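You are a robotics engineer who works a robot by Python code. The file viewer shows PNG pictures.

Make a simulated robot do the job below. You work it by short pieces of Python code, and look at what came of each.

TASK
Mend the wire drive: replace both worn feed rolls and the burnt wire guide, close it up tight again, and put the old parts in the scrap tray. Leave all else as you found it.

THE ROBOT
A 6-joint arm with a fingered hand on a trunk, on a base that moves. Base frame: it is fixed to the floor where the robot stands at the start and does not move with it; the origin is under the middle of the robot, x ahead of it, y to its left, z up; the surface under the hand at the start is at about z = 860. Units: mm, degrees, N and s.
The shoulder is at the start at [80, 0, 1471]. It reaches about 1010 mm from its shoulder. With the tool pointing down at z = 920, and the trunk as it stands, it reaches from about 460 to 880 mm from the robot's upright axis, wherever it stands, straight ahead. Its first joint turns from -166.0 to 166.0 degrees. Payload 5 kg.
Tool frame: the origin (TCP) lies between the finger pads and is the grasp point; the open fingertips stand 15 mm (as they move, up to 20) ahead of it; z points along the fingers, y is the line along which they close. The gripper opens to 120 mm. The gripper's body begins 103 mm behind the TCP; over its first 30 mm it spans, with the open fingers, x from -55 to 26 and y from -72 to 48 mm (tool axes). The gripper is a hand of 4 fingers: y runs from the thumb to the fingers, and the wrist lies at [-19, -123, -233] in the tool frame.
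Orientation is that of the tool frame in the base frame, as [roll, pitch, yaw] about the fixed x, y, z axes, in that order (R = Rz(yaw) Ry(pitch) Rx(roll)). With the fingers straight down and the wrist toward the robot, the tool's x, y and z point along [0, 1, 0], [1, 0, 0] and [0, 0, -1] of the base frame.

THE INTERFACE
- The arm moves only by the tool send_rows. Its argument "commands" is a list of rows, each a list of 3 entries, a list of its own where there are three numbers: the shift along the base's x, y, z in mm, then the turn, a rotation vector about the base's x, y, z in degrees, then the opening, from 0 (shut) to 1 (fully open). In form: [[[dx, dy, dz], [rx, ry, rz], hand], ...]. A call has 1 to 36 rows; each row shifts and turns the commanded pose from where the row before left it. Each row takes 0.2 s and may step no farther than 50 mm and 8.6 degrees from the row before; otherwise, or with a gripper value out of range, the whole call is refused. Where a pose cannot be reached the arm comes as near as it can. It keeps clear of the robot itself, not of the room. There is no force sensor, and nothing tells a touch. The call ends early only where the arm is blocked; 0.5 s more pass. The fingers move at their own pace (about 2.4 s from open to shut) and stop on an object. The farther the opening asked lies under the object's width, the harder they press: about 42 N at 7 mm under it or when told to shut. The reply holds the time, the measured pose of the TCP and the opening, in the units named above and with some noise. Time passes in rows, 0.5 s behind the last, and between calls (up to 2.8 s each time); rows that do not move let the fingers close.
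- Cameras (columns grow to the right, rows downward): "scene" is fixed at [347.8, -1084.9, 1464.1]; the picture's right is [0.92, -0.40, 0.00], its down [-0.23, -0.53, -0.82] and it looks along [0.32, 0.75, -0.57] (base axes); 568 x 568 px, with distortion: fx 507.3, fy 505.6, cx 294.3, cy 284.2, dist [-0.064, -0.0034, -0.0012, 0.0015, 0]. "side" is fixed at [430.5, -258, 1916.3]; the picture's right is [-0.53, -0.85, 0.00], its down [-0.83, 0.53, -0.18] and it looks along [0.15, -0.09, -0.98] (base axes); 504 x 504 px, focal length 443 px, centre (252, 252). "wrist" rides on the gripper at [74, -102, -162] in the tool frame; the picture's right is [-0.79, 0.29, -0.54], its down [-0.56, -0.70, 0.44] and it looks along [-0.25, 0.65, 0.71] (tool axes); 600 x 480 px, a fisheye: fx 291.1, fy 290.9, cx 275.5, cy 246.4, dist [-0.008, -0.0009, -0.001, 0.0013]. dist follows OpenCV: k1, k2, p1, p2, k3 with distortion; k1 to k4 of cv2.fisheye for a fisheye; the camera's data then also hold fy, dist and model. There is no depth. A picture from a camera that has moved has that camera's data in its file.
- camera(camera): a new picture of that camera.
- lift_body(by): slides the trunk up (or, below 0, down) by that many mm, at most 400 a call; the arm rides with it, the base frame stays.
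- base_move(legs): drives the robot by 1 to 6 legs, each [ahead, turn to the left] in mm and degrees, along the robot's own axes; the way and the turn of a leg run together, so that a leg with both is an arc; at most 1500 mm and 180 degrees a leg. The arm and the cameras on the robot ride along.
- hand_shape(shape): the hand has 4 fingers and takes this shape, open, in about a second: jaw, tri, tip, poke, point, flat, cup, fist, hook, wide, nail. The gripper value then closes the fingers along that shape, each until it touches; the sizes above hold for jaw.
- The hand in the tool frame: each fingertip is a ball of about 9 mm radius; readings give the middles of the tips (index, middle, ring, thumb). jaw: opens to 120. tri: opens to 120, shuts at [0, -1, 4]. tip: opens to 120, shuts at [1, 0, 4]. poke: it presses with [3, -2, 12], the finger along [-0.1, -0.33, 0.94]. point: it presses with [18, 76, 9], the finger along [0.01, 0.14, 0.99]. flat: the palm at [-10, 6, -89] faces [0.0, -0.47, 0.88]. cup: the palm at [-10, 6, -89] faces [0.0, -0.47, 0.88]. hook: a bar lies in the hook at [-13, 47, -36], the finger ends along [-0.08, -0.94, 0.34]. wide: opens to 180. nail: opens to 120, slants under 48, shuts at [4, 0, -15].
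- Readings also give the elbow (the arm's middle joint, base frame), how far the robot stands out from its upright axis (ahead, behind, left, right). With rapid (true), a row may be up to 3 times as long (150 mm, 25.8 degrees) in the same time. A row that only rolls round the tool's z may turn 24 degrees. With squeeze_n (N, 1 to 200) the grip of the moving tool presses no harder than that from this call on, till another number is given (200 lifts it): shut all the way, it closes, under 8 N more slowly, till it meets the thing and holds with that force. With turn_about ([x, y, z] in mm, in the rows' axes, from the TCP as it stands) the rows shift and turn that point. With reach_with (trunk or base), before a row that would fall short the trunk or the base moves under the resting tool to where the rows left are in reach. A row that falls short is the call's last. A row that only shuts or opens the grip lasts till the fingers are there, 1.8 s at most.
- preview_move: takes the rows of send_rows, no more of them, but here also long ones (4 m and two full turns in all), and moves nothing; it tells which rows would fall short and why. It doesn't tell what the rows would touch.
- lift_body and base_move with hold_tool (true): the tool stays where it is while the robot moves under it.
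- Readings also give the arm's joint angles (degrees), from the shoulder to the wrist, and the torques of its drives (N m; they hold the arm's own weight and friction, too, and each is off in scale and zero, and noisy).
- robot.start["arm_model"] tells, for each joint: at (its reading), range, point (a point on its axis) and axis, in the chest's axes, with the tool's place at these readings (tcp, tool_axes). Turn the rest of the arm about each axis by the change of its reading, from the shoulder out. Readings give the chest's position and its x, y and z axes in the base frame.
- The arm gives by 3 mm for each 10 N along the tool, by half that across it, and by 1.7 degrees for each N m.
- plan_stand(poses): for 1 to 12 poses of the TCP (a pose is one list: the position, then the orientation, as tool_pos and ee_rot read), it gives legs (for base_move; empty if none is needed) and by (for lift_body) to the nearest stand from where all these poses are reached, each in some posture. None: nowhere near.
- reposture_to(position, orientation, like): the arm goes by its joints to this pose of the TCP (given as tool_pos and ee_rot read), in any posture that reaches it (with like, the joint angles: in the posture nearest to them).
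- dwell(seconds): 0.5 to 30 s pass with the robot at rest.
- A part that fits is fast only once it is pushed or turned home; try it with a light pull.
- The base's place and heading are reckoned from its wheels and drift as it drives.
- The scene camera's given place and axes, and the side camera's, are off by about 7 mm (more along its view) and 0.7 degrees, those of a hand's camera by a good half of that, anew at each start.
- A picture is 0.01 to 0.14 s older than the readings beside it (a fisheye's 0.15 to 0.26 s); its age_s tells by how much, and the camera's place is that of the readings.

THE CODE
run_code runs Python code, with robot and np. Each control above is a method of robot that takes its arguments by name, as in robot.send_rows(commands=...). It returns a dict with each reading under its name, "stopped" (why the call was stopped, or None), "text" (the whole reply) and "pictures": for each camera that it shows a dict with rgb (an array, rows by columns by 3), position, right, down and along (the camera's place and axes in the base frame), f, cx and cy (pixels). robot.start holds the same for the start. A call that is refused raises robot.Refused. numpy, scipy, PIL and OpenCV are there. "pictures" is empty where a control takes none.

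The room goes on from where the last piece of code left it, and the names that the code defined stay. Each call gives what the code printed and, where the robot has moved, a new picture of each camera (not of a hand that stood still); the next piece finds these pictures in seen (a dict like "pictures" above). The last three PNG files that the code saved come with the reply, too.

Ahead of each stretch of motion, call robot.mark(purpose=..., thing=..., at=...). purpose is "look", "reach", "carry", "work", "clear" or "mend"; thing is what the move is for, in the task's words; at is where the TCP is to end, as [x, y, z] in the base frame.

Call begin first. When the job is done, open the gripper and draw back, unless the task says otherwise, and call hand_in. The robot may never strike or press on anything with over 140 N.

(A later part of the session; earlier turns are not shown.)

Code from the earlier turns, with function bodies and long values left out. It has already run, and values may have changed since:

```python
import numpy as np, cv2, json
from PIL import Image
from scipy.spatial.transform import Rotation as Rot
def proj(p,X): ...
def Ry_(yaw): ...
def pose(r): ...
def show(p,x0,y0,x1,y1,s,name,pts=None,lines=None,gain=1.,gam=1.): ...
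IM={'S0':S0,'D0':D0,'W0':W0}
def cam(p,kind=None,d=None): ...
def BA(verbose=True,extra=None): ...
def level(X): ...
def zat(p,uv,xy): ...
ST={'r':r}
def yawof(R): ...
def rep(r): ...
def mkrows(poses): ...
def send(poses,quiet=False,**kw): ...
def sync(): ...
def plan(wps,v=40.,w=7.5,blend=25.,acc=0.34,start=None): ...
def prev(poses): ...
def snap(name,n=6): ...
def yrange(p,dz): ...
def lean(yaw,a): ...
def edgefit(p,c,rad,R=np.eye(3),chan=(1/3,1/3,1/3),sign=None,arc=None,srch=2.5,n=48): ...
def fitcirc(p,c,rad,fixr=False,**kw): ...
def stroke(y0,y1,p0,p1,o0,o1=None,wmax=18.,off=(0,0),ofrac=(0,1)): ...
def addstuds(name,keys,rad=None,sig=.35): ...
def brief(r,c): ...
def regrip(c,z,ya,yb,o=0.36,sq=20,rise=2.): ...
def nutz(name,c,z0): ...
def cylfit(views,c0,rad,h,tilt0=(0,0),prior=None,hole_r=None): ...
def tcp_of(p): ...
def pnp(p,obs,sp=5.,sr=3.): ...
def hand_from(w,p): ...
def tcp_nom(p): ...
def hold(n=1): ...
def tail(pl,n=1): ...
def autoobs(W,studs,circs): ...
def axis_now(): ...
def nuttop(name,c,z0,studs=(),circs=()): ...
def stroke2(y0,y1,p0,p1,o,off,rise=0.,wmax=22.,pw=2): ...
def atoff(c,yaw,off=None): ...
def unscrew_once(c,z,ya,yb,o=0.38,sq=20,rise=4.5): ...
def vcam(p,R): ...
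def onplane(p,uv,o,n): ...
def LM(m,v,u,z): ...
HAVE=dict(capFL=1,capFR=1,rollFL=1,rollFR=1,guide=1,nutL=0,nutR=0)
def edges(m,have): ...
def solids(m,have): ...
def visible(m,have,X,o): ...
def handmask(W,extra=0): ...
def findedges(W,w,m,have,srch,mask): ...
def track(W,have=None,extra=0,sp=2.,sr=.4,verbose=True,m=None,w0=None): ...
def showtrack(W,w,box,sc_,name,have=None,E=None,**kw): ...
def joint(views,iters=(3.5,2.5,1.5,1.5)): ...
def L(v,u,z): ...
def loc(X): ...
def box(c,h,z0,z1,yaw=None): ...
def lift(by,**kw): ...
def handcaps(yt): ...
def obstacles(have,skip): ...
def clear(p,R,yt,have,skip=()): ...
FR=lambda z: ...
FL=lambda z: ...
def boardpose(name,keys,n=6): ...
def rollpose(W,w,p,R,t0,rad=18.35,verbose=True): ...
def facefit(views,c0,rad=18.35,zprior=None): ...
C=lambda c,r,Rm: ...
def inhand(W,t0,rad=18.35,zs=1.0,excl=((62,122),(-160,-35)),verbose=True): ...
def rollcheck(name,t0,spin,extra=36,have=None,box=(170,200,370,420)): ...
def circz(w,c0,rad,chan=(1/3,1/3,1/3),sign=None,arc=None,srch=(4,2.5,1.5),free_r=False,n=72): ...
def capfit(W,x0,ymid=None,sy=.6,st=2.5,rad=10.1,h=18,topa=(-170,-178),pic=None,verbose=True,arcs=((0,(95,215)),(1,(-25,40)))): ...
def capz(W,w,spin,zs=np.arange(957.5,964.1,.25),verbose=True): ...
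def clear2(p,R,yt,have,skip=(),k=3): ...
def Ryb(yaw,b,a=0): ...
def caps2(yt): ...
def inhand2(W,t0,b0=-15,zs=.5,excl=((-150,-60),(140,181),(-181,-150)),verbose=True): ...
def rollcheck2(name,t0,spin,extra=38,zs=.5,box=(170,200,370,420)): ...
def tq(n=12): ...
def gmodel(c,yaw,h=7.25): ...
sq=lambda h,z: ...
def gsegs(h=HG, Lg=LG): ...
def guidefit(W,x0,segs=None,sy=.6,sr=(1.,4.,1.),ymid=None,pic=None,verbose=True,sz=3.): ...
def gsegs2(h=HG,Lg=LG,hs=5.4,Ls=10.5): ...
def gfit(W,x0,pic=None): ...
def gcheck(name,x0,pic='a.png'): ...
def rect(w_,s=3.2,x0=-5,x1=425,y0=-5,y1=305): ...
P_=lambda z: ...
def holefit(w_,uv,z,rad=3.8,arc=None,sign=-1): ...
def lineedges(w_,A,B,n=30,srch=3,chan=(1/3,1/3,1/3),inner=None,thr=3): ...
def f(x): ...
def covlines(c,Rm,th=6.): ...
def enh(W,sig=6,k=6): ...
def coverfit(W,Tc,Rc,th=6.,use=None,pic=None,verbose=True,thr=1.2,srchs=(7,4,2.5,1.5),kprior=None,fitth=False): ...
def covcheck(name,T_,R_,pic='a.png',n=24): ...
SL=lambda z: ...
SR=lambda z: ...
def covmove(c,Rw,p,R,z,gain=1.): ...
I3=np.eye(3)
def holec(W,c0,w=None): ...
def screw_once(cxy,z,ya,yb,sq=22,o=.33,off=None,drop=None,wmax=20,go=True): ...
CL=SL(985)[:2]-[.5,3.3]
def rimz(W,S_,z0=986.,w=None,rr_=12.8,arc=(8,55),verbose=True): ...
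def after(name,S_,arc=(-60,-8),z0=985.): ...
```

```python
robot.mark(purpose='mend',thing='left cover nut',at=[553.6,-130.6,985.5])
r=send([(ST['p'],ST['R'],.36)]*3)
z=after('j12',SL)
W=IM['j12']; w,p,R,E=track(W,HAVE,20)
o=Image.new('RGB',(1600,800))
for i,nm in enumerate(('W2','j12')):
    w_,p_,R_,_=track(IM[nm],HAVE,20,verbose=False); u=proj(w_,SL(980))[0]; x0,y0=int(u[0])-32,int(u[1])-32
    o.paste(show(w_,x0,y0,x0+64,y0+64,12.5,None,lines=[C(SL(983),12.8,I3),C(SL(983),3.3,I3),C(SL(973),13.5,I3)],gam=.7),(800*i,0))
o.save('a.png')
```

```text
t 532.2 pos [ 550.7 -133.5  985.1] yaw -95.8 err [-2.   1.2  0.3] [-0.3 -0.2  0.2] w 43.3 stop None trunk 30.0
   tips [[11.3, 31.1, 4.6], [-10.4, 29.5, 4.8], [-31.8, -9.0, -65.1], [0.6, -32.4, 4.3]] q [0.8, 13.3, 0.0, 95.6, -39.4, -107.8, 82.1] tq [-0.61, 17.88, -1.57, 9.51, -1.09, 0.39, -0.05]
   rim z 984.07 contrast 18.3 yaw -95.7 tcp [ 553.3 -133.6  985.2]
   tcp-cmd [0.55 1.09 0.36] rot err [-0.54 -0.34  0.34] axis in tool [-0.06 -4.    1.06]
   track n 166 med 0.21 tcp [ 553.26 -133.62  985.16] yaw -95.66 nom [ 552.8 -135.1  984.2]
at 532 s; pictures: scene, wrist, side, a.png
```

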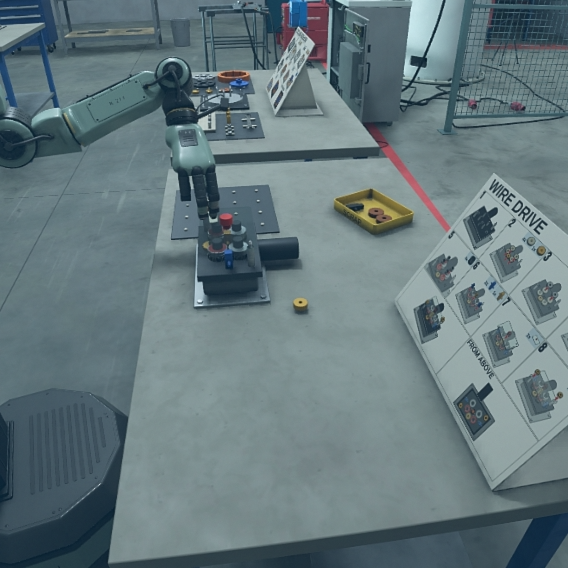

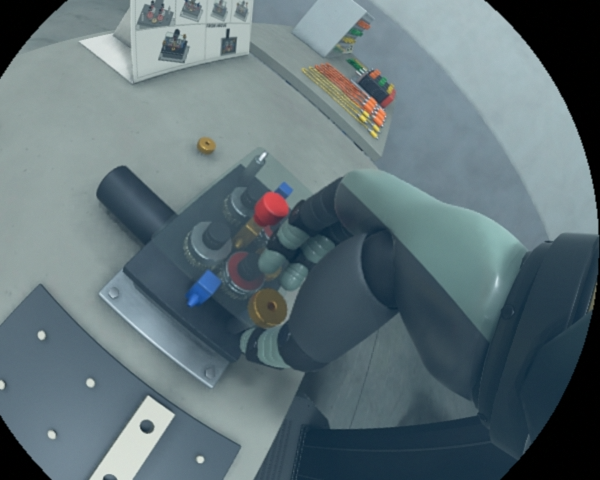

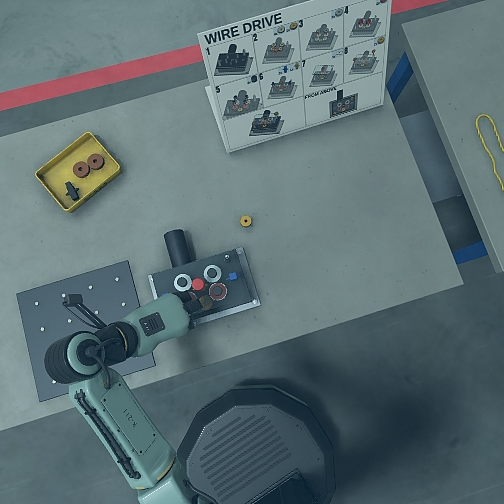

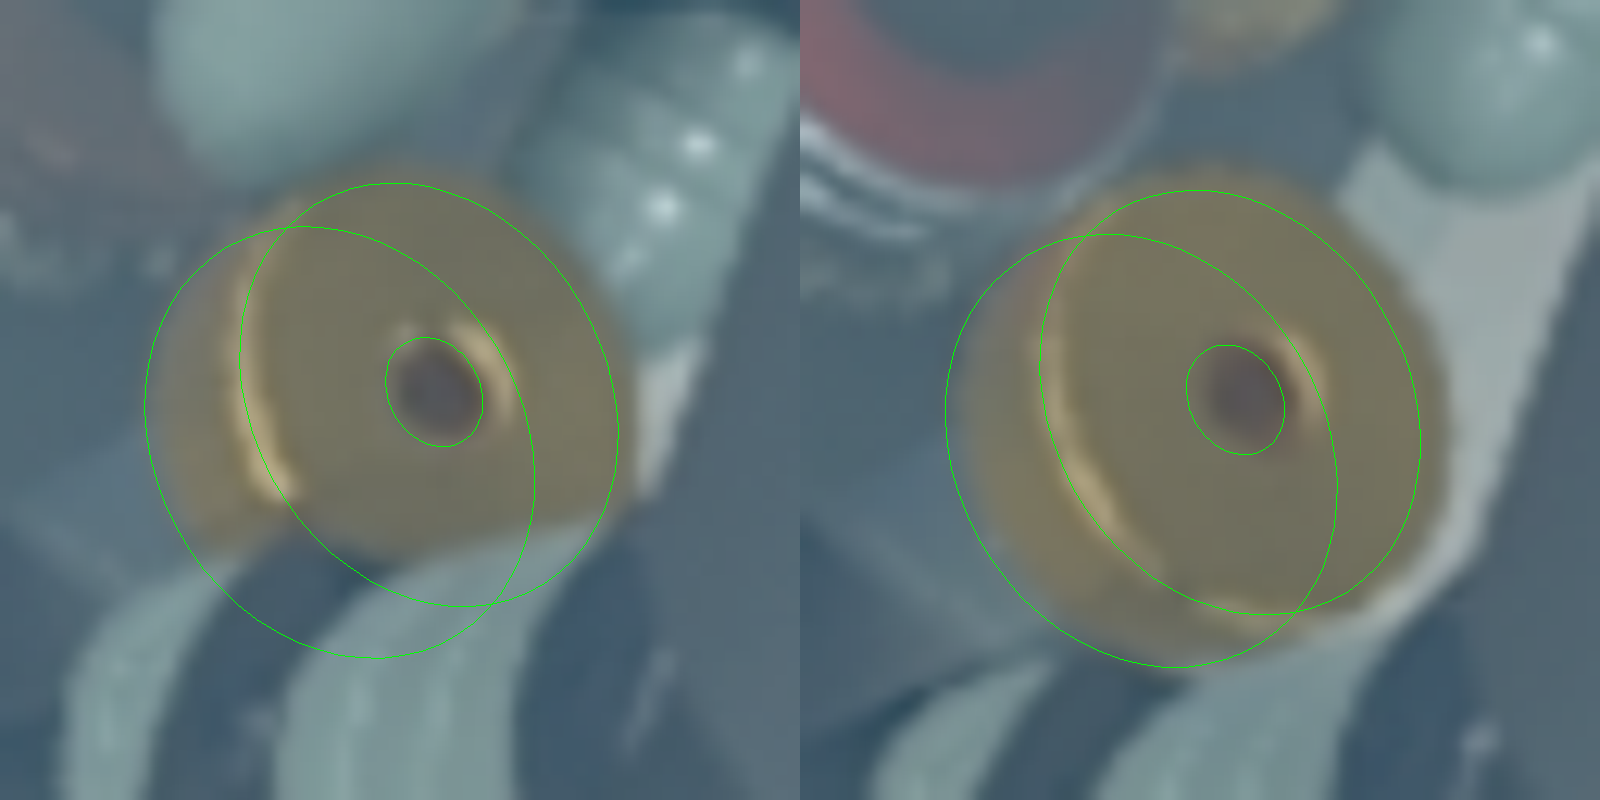

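```python
robot.mark(purpose='work',thing='left cover nut',at=[553.6,-125,986])
def offs(yaw): return np.array([.5,2.45+1.35*np.sin(np.radians(yaw)),.4])
def cmd_at(S_,z,yaw,off): return atoff(S_(z),yaw,off)-offs(yaw)
def turn(S_,y0,y1,z0,z1,off,o,wmax=20.,start=True):
    """roll about the stud; eased; first blends from the present command"""
    while True:
        n=int(np.ceil(abs(y1-y0)/wmax))+2
        v=np.minimum(np.minimum(np.arange(1,n+1),np.arange(n,0,-1))/2.5,1.); f=np.cumsum(v)/v.sum()
        d0=ST['p']-cmd_at(S_,z0,y0,off) if start else np.zeros(3)
        pl=[(cmd_at(S_,z0+(z1-z0)*k,y0+(y1-y0)*k,off)+d0*(1-(i+1)/n),Ry_(y0+(y1-y0)*k),o) for i,k in enumerate(f)]
        P_=np.array([cmd_at(S_,z0,y0,off)+d0]+[x[0] for x in pl])
        if (np.linalg.norm(np.diff(P_,axis=0),axis=1).max()<1.9 and abs(y1-y0)*v.max()/v.sum()<23.5) or wmax<8.4: return pl
        wmax-=1
OF3=(1.2,-4.5)
pl=tail(turn(SL,-96.,79.,986.2,986.2,OF3,.36,22),2); print(len(pl)); rr=prev(pl)
if 'every row' in rr['text']:
    r=send(pl)
    W=snap('j13',16); w,p,R,E=track(W,HAVE,20); print('axis in tool',((SL(984)-p)@R).round(2),'tcp-cmd',(p-ST['p']).round(2))
    u,a=holec(W,SL(984),w); print(zat(w,u,SL(985)))
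    u=proj(w,SL(980))[0]; x0,y0=int(u[0])-40,int(u[1])-40
    show(w,x0,y0,x0+80,y0+80,10,'a.png',lines=[C(SL(984),12.8,I3),C(SL(984),3.3,I3),C(SL(974),13.5,I3)],gam=.7)
```

```text
12
every row is in reach
fingertips at the last pose, as now bent (base frame): [[550.0, -94.0, 980.0], [571.0, -99.0, 980.0], [586.0, -141.0, 1050.0], [549.0, -158.0, 981.0]]
t 535.1 pos [ 554.8 -125.5  986.9] yaw 79.3 err [-0.3  3.7  1.1] [0.  0.1 0.3] w 43.4 stop None trunk 30.0
   tips [[11.3, 31.1, 4.6], [-11.0, 30.9, 5.1], [-33.8, -8.0, -64.9], [0.6, -32.4, 4.3]] q [28.0, 22.9, 0.0, 81.6, 38.2, -111.8, -94.9] tq [-0.55, 22.98, -1.3, 9.21, 1.27, -0.25, -0.03]
   track n 133 med 0.24 tcp [ 556.49 -125.73  985.55] yaw 78.92 nom [ 555.  -125.6  984.1]
axis in tool [ 2.09 -4.41  1.51] tcp-cmd [ 1.35  3.5  -0.25]
[ 553.1 -129.2  984.6]
at 535 s; pictures: scene, wrist, side, a.png
```

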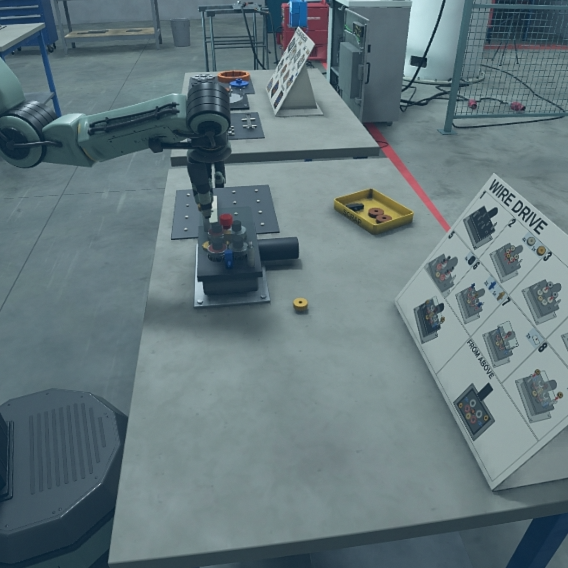

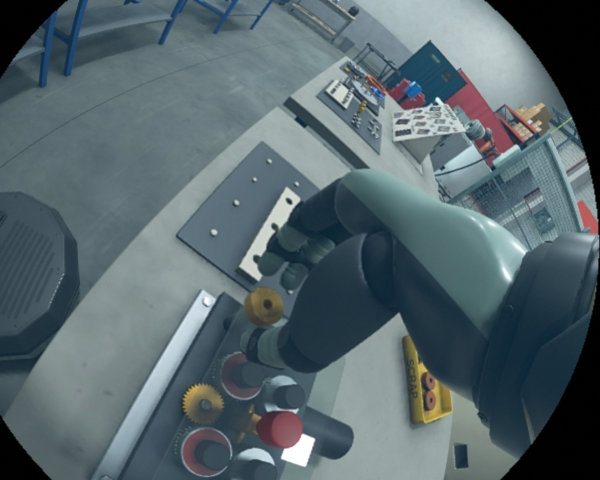

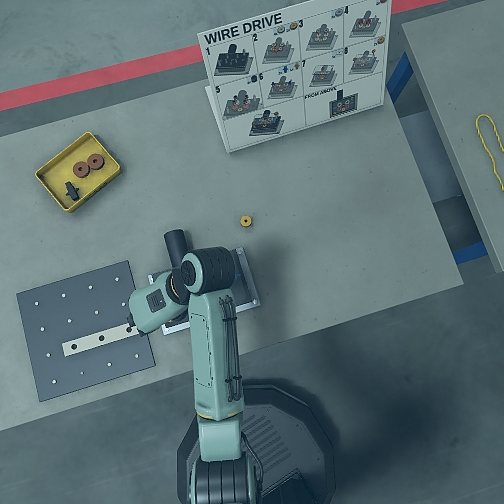

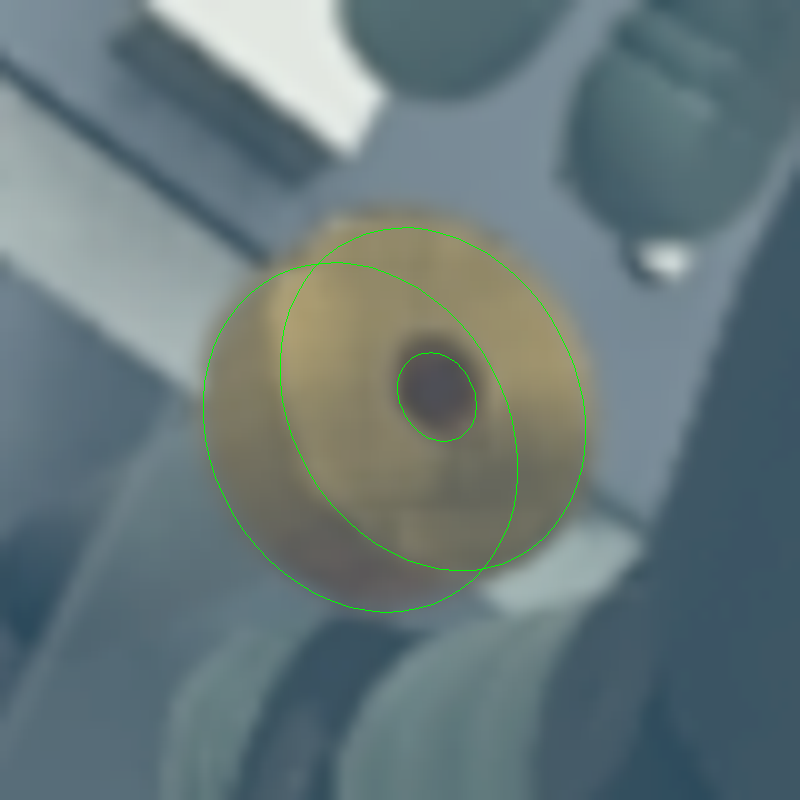

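```python
pl=[(ST['p'],ST['R'],0.)]+tail(turn(SL,79.,-8.,986.2,986.0,OF3,0.,16),2)
r=send(pl,squeeze_n=22)
def state(name,S_,z=984.):
    W=snap(name,12); w,p,R,E=track(W,HAVE,20,verbose=False)
    print('   axis in tool',((S_(z)-p)@R).round(2),'tcp-cmd',(p-ST['p']).round(2),'rot err',np.degrees(Rot.from_matrix(R@ST['R'].T).as_rotvec()).round(2))
    u,a=holec(W,S_(z),w); print('   hole',zat(w,u,S_(985)),a.round(0))
    show(w,230,262,310,342,10,'a.png',lines=[C(S_(z),12.8,I3),C(S_(z),3.3,I3),C(S_(z-10),13.5,I3)],gam=.7)
    return w,p,R
state('j14',SL);
```

```text
t 538.8 pos [ 555.8 -132.3  985.4] yaw -8.1 err [-1.6  1.4 -0.2] [ 0.3 -0.1 -0.1] w 13.8 stop None trunk 30.0
   tips [[11.6, 12.8, 5.2], [-11.9, 9.9, 4.7], [-33.6, -5.1, -77.8], [-2.0, -23.3, 2.6]] q [20.9, 1.1, 0.0, 111.2, 8.0, -76.1, -12.0] tq [-1.79, 15.45, -1.61, 10.91, 1.88, 1.68, 0.2]
   axis in tool [ 4.71 -3.57  2.61] tcp-cmd [-0.91 -1.12  0.93] rot err [ 1.2  -0.62  0.37]
   hole [ 552.4 -131.   985.5] 49.0
at 539 s; pictures: scene, wrist, side, a.png
```

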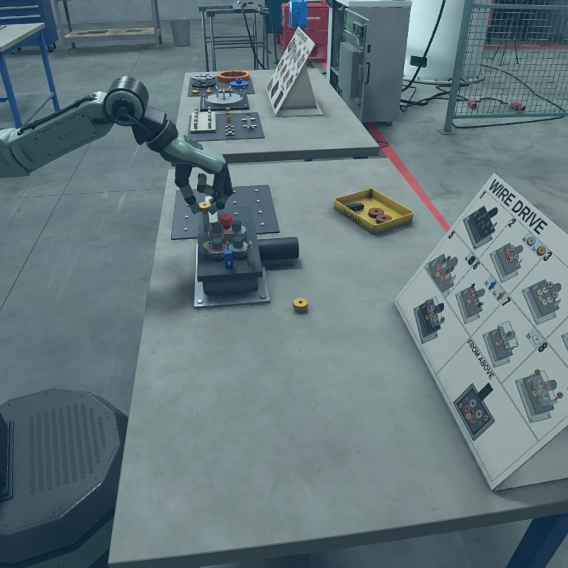

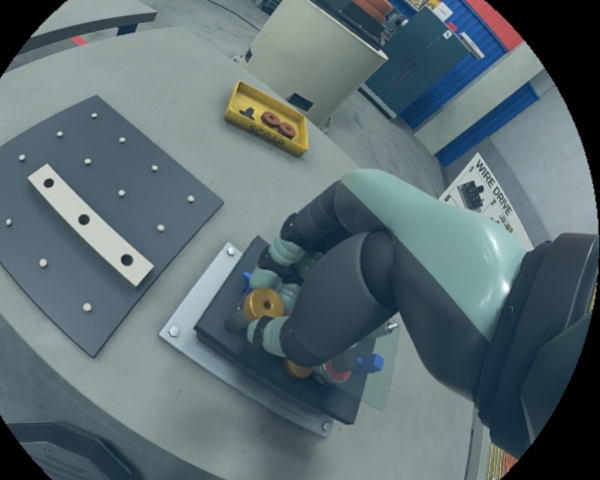

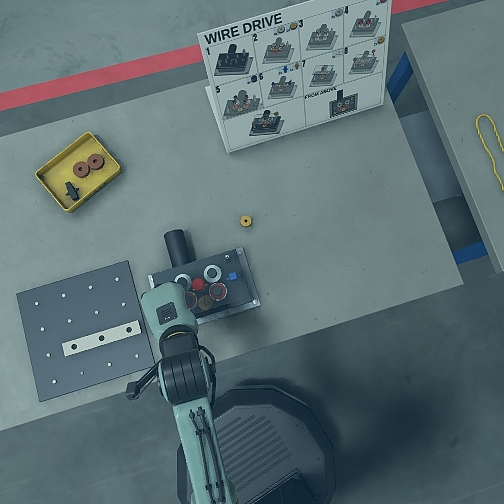

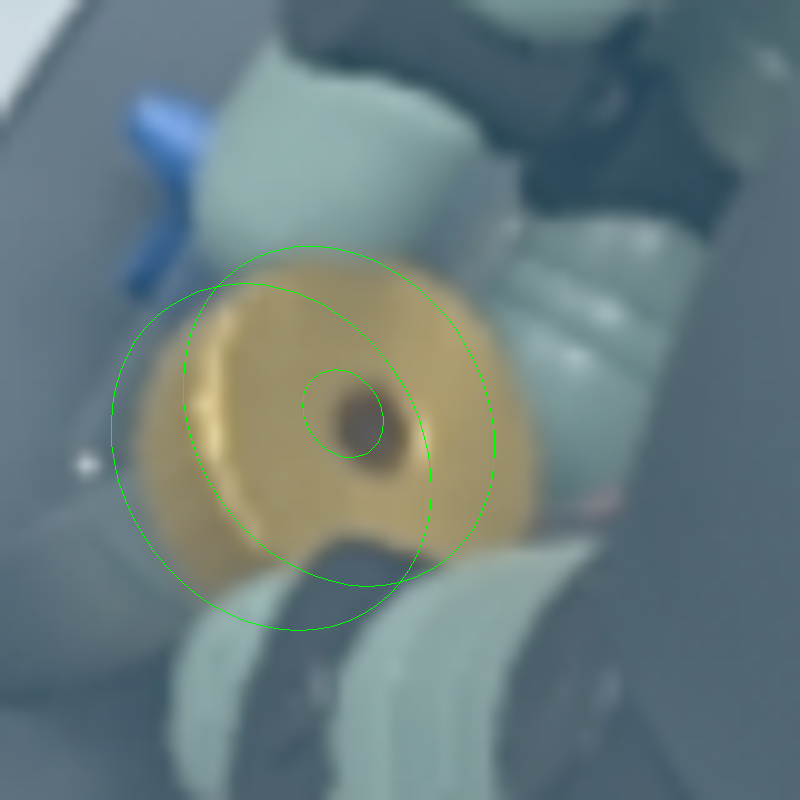

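```python
r=send(tail(turn(SL,-8.,-96.,986.0,985.7,OF3,0.,16),2)); after('j15',SL); state('j15b',SL);
```

```text
t 540.9 pos [ 549.3 -131.6  986.2] yaw -95.9 err [-2.1  3.5  0.9] [-0.3 -0.2  0.1] w 13.7 stop None trunk 30.0
   tips [[10.9, 14.0, 5.0], [-11.9, 9.9, 4.7], [-33.6, -5.1, -77.8], [-1.3, -22.5, 2.3]] q [0.8, 12.9, 0.0, 96.3, -39.4, -107.9, 82.1] tq [-0.03, 21.31, -0.87, 10.09, -1.17, 1.49, 0.05]
   rim z 983.02 contrast 23.7 yaw -95.7 tcp [ 550.1 -133.5  985.8]
   tcp-cmd [-1.38  1.56  0.46] rot err [-0.54 -0.63  0.32] axis in tool [ 3.11 -4.25  2.74]
   axis in tool [ 3.14 -4.25  1.75] tcp-cmd [-1.41  1.55  0.44] rot err [-0.55 -0.64  0.33]
   hole [ 553.7 -129.7  983.1] 39.0
at 541 s; pictures: scene, wrist, side, a.png
```

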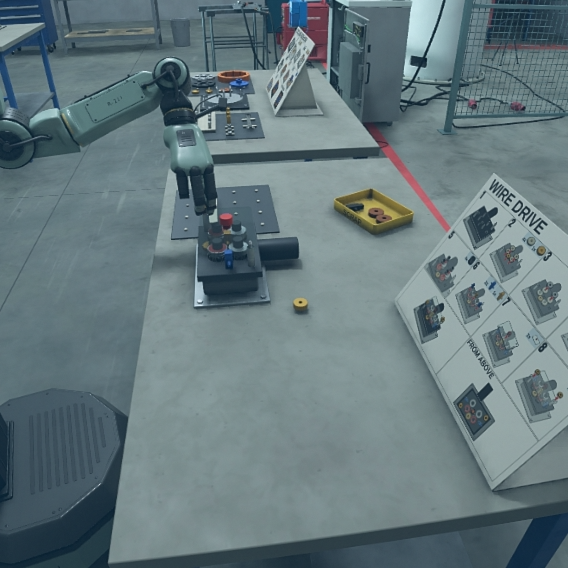

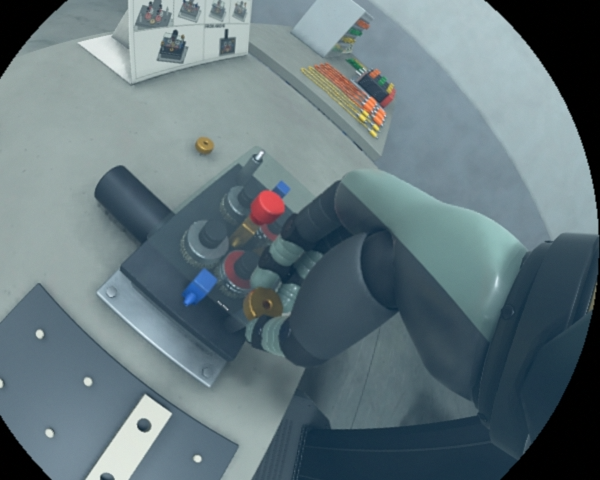

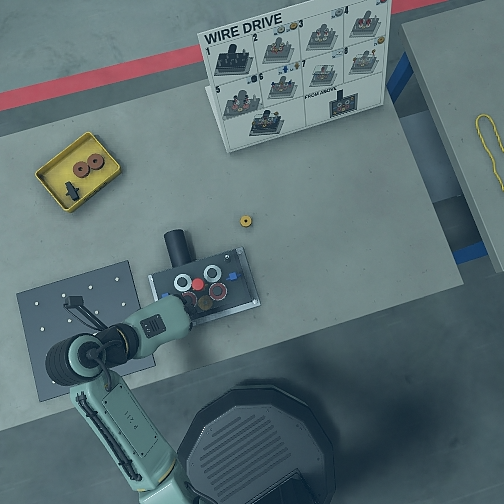

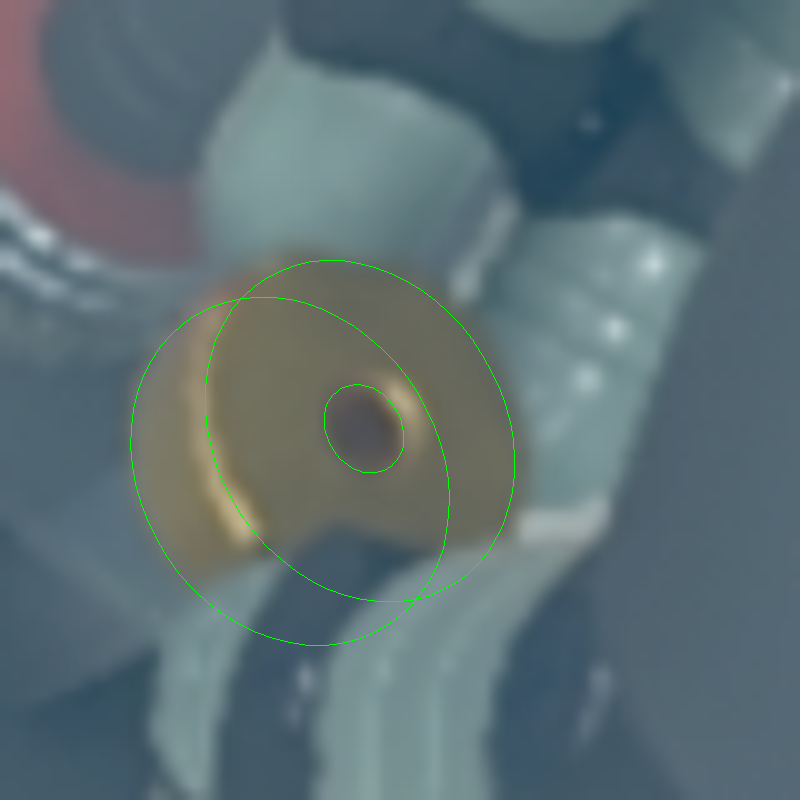

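```python
OF4=(1.5,-2.0)
pl=[(ST['p'],ST['R'],.34)]+turn(SL,-96.,79.,986.0,986.0,OF4,.34,22)
pl+=[(pl[-1][0],pl[-1][1],0.)]*2
r=send(pl,squeeze_n=38)
r=send(tail(turn(SL,79.,34.,986.0,985.9,OF4,0.,12),1)); state('j16',SL,983.3);
```

```text
t 546.5 pos [ 554.8 -129.4  985.3] yaw 79.0 err [-0.2  2.3 -0.3] [ 0.4  0.  -0. ] w 15.6 stop None trunk 30.0
   tips [[12.5, 15.5, 4.6], [-11.5, 13.9, 3.6], [-33.2, -8.9, -69.7], [-1.2, -20.5, 3.3]] q [28.4, 23.1, 0.0, 81.1, 38.5, -111.8, -95.1] tq [-0.29, 22.37, -1.14, 8.56, 1.61, -0.39, -0.08]
t 548.2 pos [ 553.3 -130.   985.9] yaw 33.8 err [-2.3  3.   0.4] [ 0.4 -0.1 -0.2] w 12.6 stop None trunk 30.0
   tips [[10.0, 16.7, 4.9], [-13.4, 11.5, 3.2], [-32.8, -5.3, -78.2], [1.2, -19.8, 2.7]] q [29.5, 9.9, 0.0, 100.3, 32.9, -91.3, -56.9] tq [-1.29, 18.22, -1.35, 10.1, 2.21, 0.98, -0.05]
   axis in tool [ 3.2  -1.22  1.96] tcp-cmd [ 0.84  1.4  -0.26] rot err [ 0.68 -0.13  1.22]
   hole [ 553.6 -129.6  983.5] 56.0
at 548 s; pictures: scene, wrist, side, a.png
```

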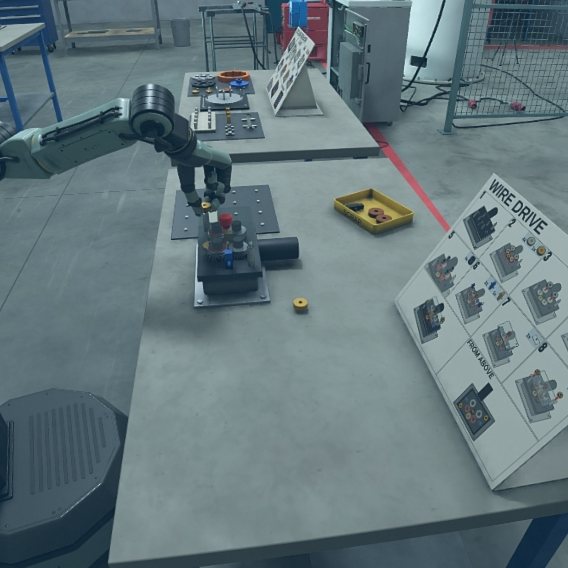

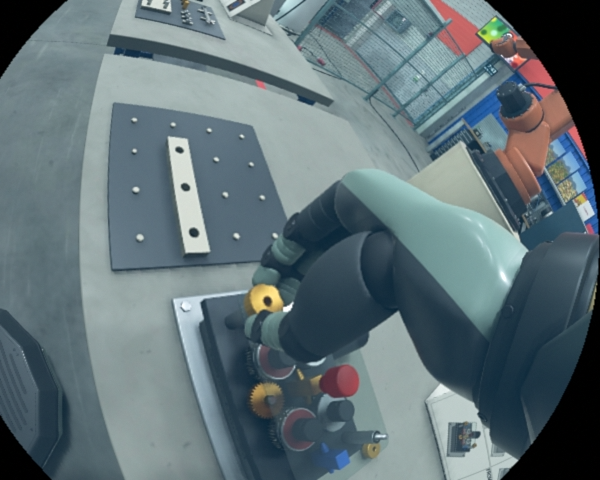

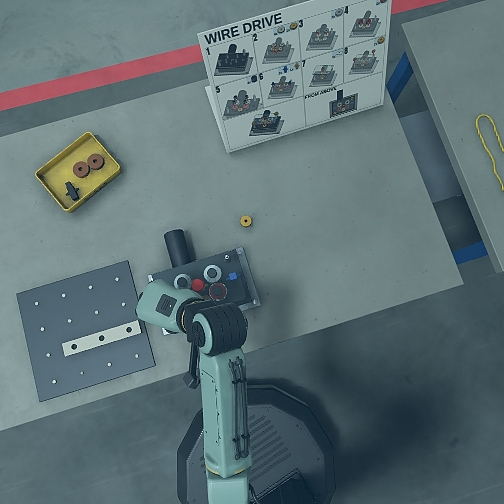

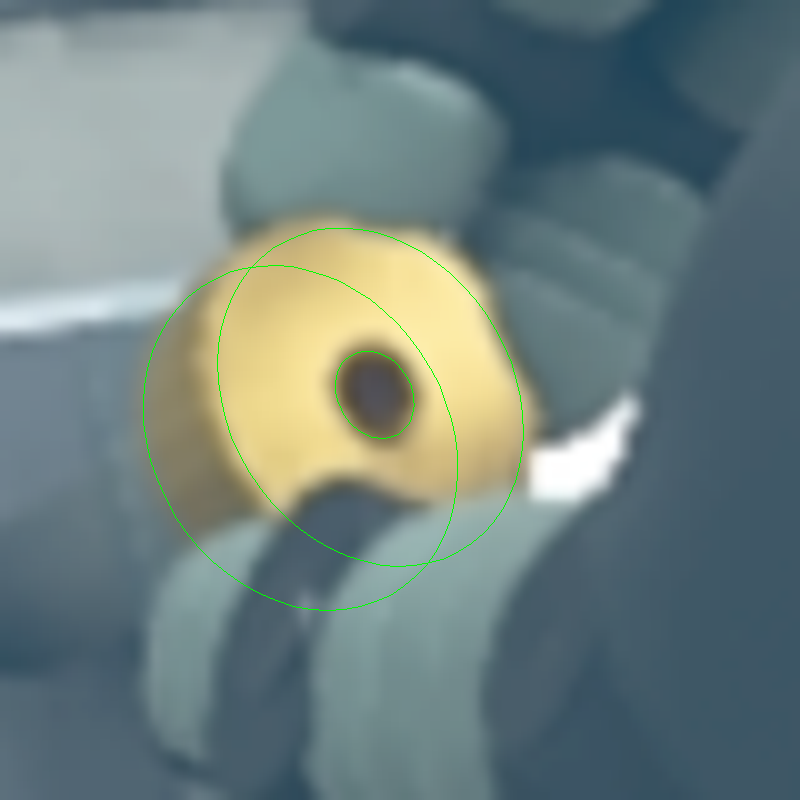

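```python
r=send(tail(turn(SL,34.,-30.,985.9,985.7,OF4,0.,14),1))
r=send(tail(turn(SL,-30.,-96.,985.7,985.5,OF4,0.,14),2)); after('j17',SL,z0=983); state('j17b',SL,983.);
```

```text
t 550.1 pos [ 550.7 -132.7  985.3] yaw -30.0 err [-3.4  1.  -0. ] [ 0.2 -0.5 -0. ] w 9.5 stop None trunk 30.0
   tips [[13.1, 15.6, 5.1], [-13.6, 7.3, 2.0], [-32.8, -5.3, -78.2], [-3.8, -18.4, 3.0]] q [14.0, -0.5, 0.0, 112.8, -9.6, -76.3, 15.3] tq [-2.54, 18.1, -1.23, 12.99, 1.3, 2.95, 0.25]
t 551.9 pos [ 546.9 -127.7  984.3] yaw -95.9 err [-4.5  4.9 -0.8] [-0.4 -0.2  0.1] w 9.5 stop None trunk 30.0
   tips [[11.8, 17.8, 5.6], [-12.2, 7.1, 1.7], [-32.8, -5.3, -78.2], [0.0, -17.7, 3.0]] q [0.4, 12.7, 0.0, 96.3, -39.5, -108.3, 82.5] tq [0.05, 24.71, -1.54, 11.21, -1.96, 3.42, 0.37]
   rim z 982.68 contrast 25.3 yaw -95.6 tcp [ 547.7 -129.3  985.7]
   tcp-cmd [-3.67  3.27  0.55] rot err [-0.55 -0.59  0.38] axis in tool [ 5.84 -0.28  3.04]
   axis in tool [ 5.86 -0.3   2.73] tcp-cmd [-3.69  3.24  0.57] rot err [-0.55 -0.61  0.38]
   hole [ 553.6 -129.6  982.2] 37.0
at 552 s; pictures: scene, wrist, side, a.png
```

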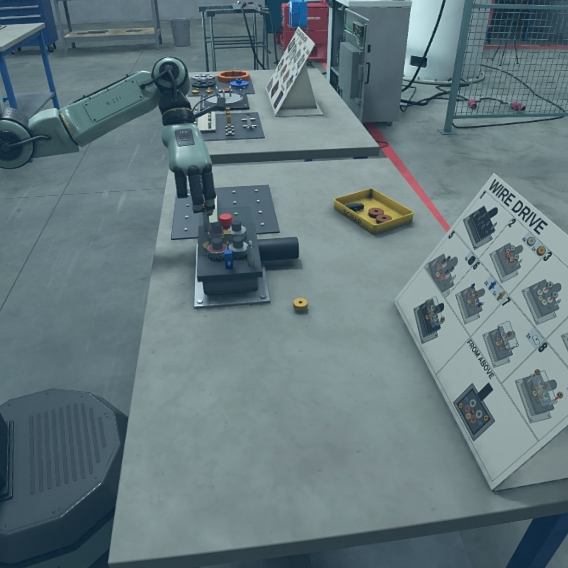

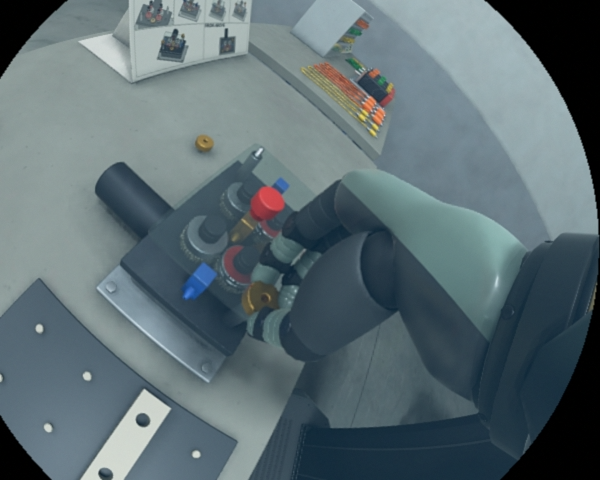

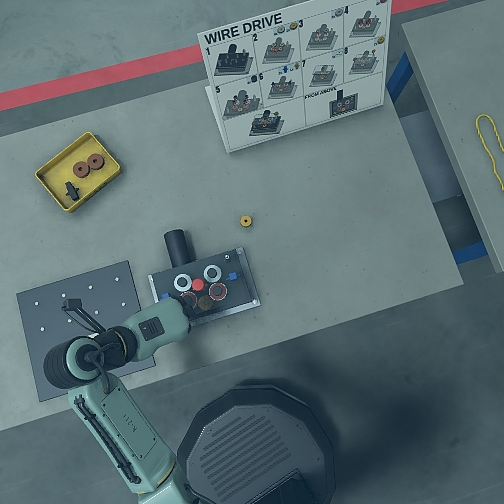

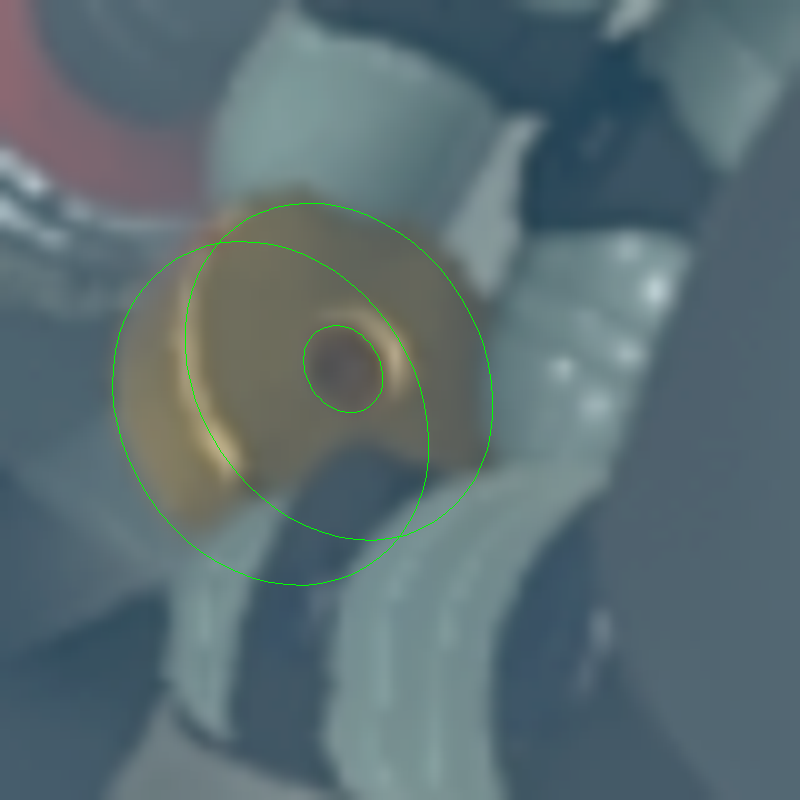

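```python
OF3=(0.7,-4.5)
pl=[(ST['p'],ST['R'],.34)]+turn(SL,-96.,79.,985.8,985.8,OF3,.34,22)
pl+=[(pl[-1][0],pl[-1][1],0.)]
pl+=turn(SL,79.,-8.,985.8,985.7,OF3,0.,16,start=False)
r=send(pl,squeeze_n=24)
```

```text
t 559.2 pos [ 553.8 -130.7  985.4] yaw -8.1 err [-3.7  2.5  0.1] [ 0.3 -0.  -0.1] w 14.9 stop None trunk 30.0
   tips [[11.3, 13.9, 3.0], [-12.6, 9.2, 4.3], [-32.8, -5.3, -78.2], [-1.1, -23.2, 3.2]] q [21.0, 1.0, 0.0, 111.3, 8.3, -76.1, -12.3] tq [-1.55, 16.61, -1.2, 11.34, 1.04, 2.28, 0.04]
at 559 s; pictures: scene, wrist, side
```

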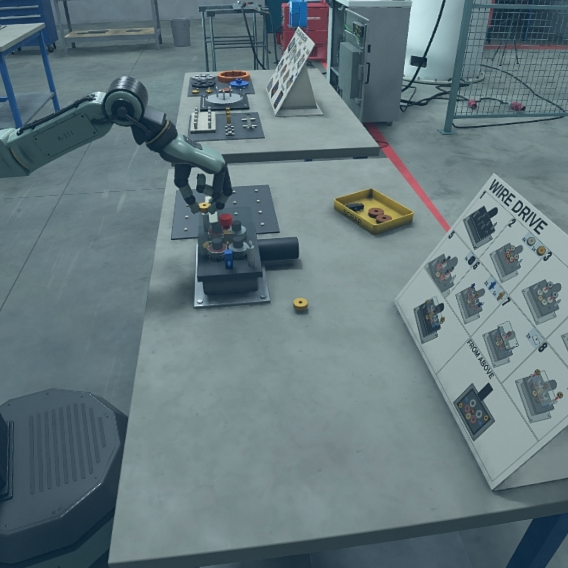

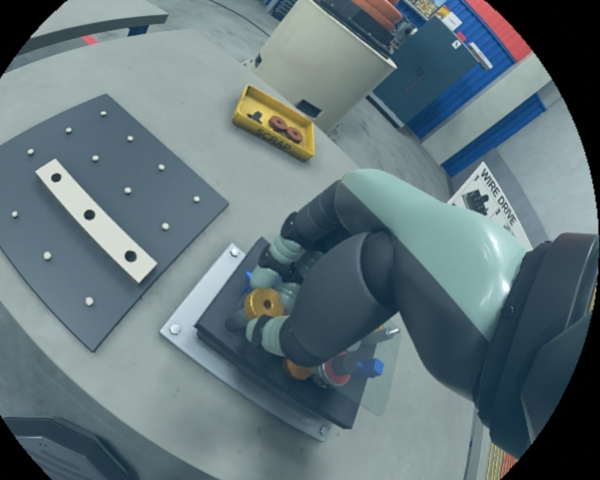

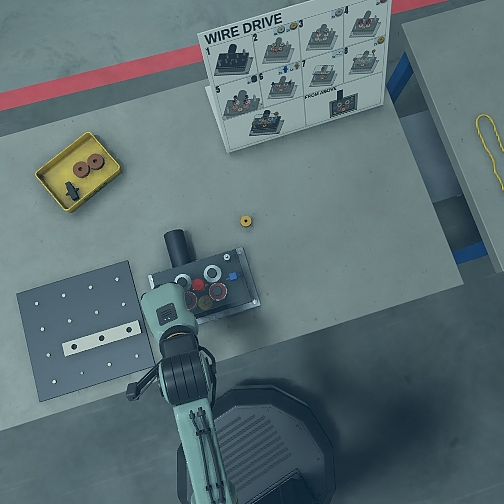

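```python
r=send(turn(SL,-8.,-96.,985.7,985.5,OF3,0.,16)); after('j18',SL,z0=983); state('j18b',SL,982.5);
```

```text
t 561.2 pos [ 550.8 -130.9  986.2] yaw -95.6 err [-1.1  4.3  1.1] [ 0.1 -0.2  0.4] w 14.2 stop None trunk 30.0
   tips [[11.3, 13.9, 3.0], [-12.5, 10.5, 4.0], [-32.8, -5.3, -78.2], [-3.4, -22.3, 3.4]] q [0.9, 13.1, 0.0, 96.1, -39.0, -107.9, 81.8] tq [0.25, 19.4, -0.9, 8.97, -1.64, 0.58, 0.11]
   rim z 982.33 contrast 29.5 yaw -95.2 tcp [ 552.4 -132.7  985.9]
   tcp-cmd [0.41 2.47 0.79] rot err [-0.14 -0.45  0.81] axis in tool [ 0.94 -3.15  3.56]
   axis in tool [ 0.92 -3.11  3.42] tcp-cmd [0.44 2.5  0.82] rot err [-0.15 -0.44  0.8 ]
   hole [ 554.  -130.   983.1] 44.0
at 561 s; pictures: scene, wrist, side, a.png
```

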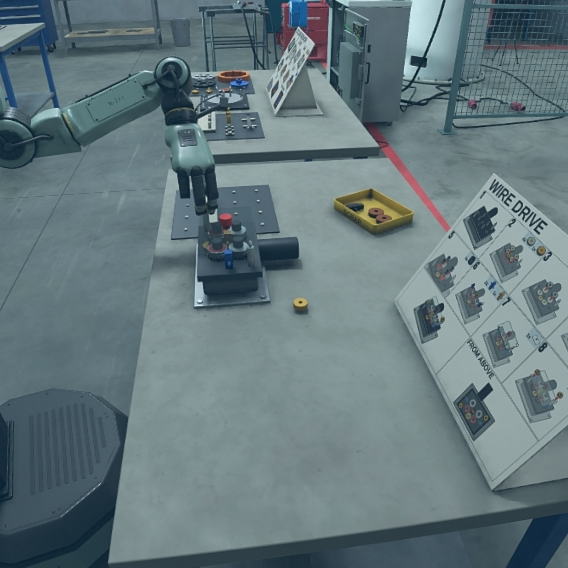

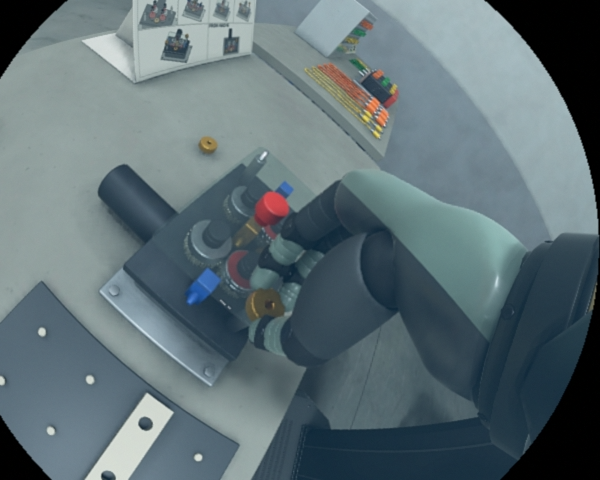

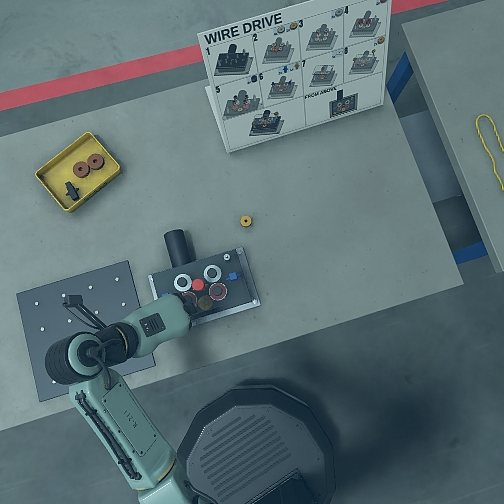

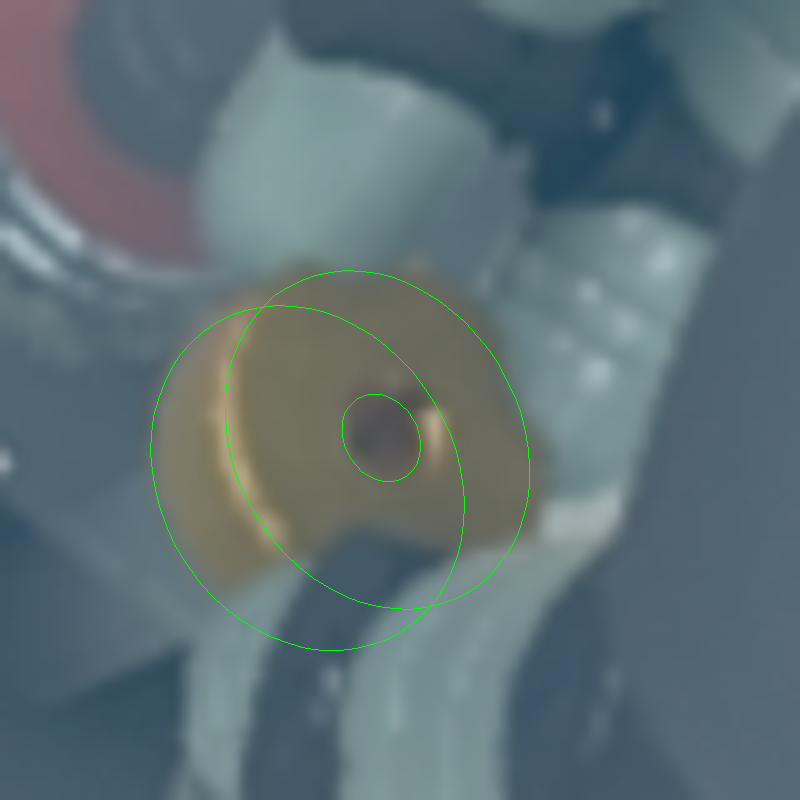

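```python
print([l for l in r['text'].split('\n') if 'allow' in l])
for y in(-104,-110,-116):
    print(y); prev(turn(SL,-96.,y,985.5,985.5,OF3,0.,8.5))
nms=['W2','j6','j7','j8','j9','j12','j15','j17','j18']
o=Image.new('RGB',(1500,1500))
for i,nm in enumerate(nms):
    W_=IM[nm]; w_,p_,R_,_=track(W_,HAVE,20,verbose=False); z_,_,_=rimz(W_,SL,984,w=w_,arc=(-60,-8),verbose=False); u=proj(w_,SL(z_))[0]
    x0,y0=int(round(u[0]))-10,int(round(u[1]))-10
    o.paste(show(w_,x0,y0,x0+20,y0+20,25,None,gam=.7),(500*(i%3),500*(i//3)))
o.save('a.png')
```

```text
["joints allow a turn about the tool's z of: [10.0, -180.0]"]
-104
every row is in reach
fingertips at the last pose, as now bent (base frame): [[559.0, -148.0, 981.0], [536.0, -140.0, 981.0], [520.0, -119.0, 1063.0], [553.0, -110.0, 982.0]]
-110
every row is in reach
fingertips at the last pose, as now bent (base frame): [[557.0, -149.0, 981.0], [535.0, -138.0, 981.0], [521.0, -116.0, 1063.0], [555.0, -110.0, 982.0]]
-116
every row is in reach
fingertips at the last pose, as now bent (base frame): [[555.0, -149.0, 981.0], [534.0, -136.0, 981.0], [523.0, -112.0, 1063.0], [557.0, -110.0, 982.0]]
at 561 s; pictures: scene, wrist, side, a.png
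```

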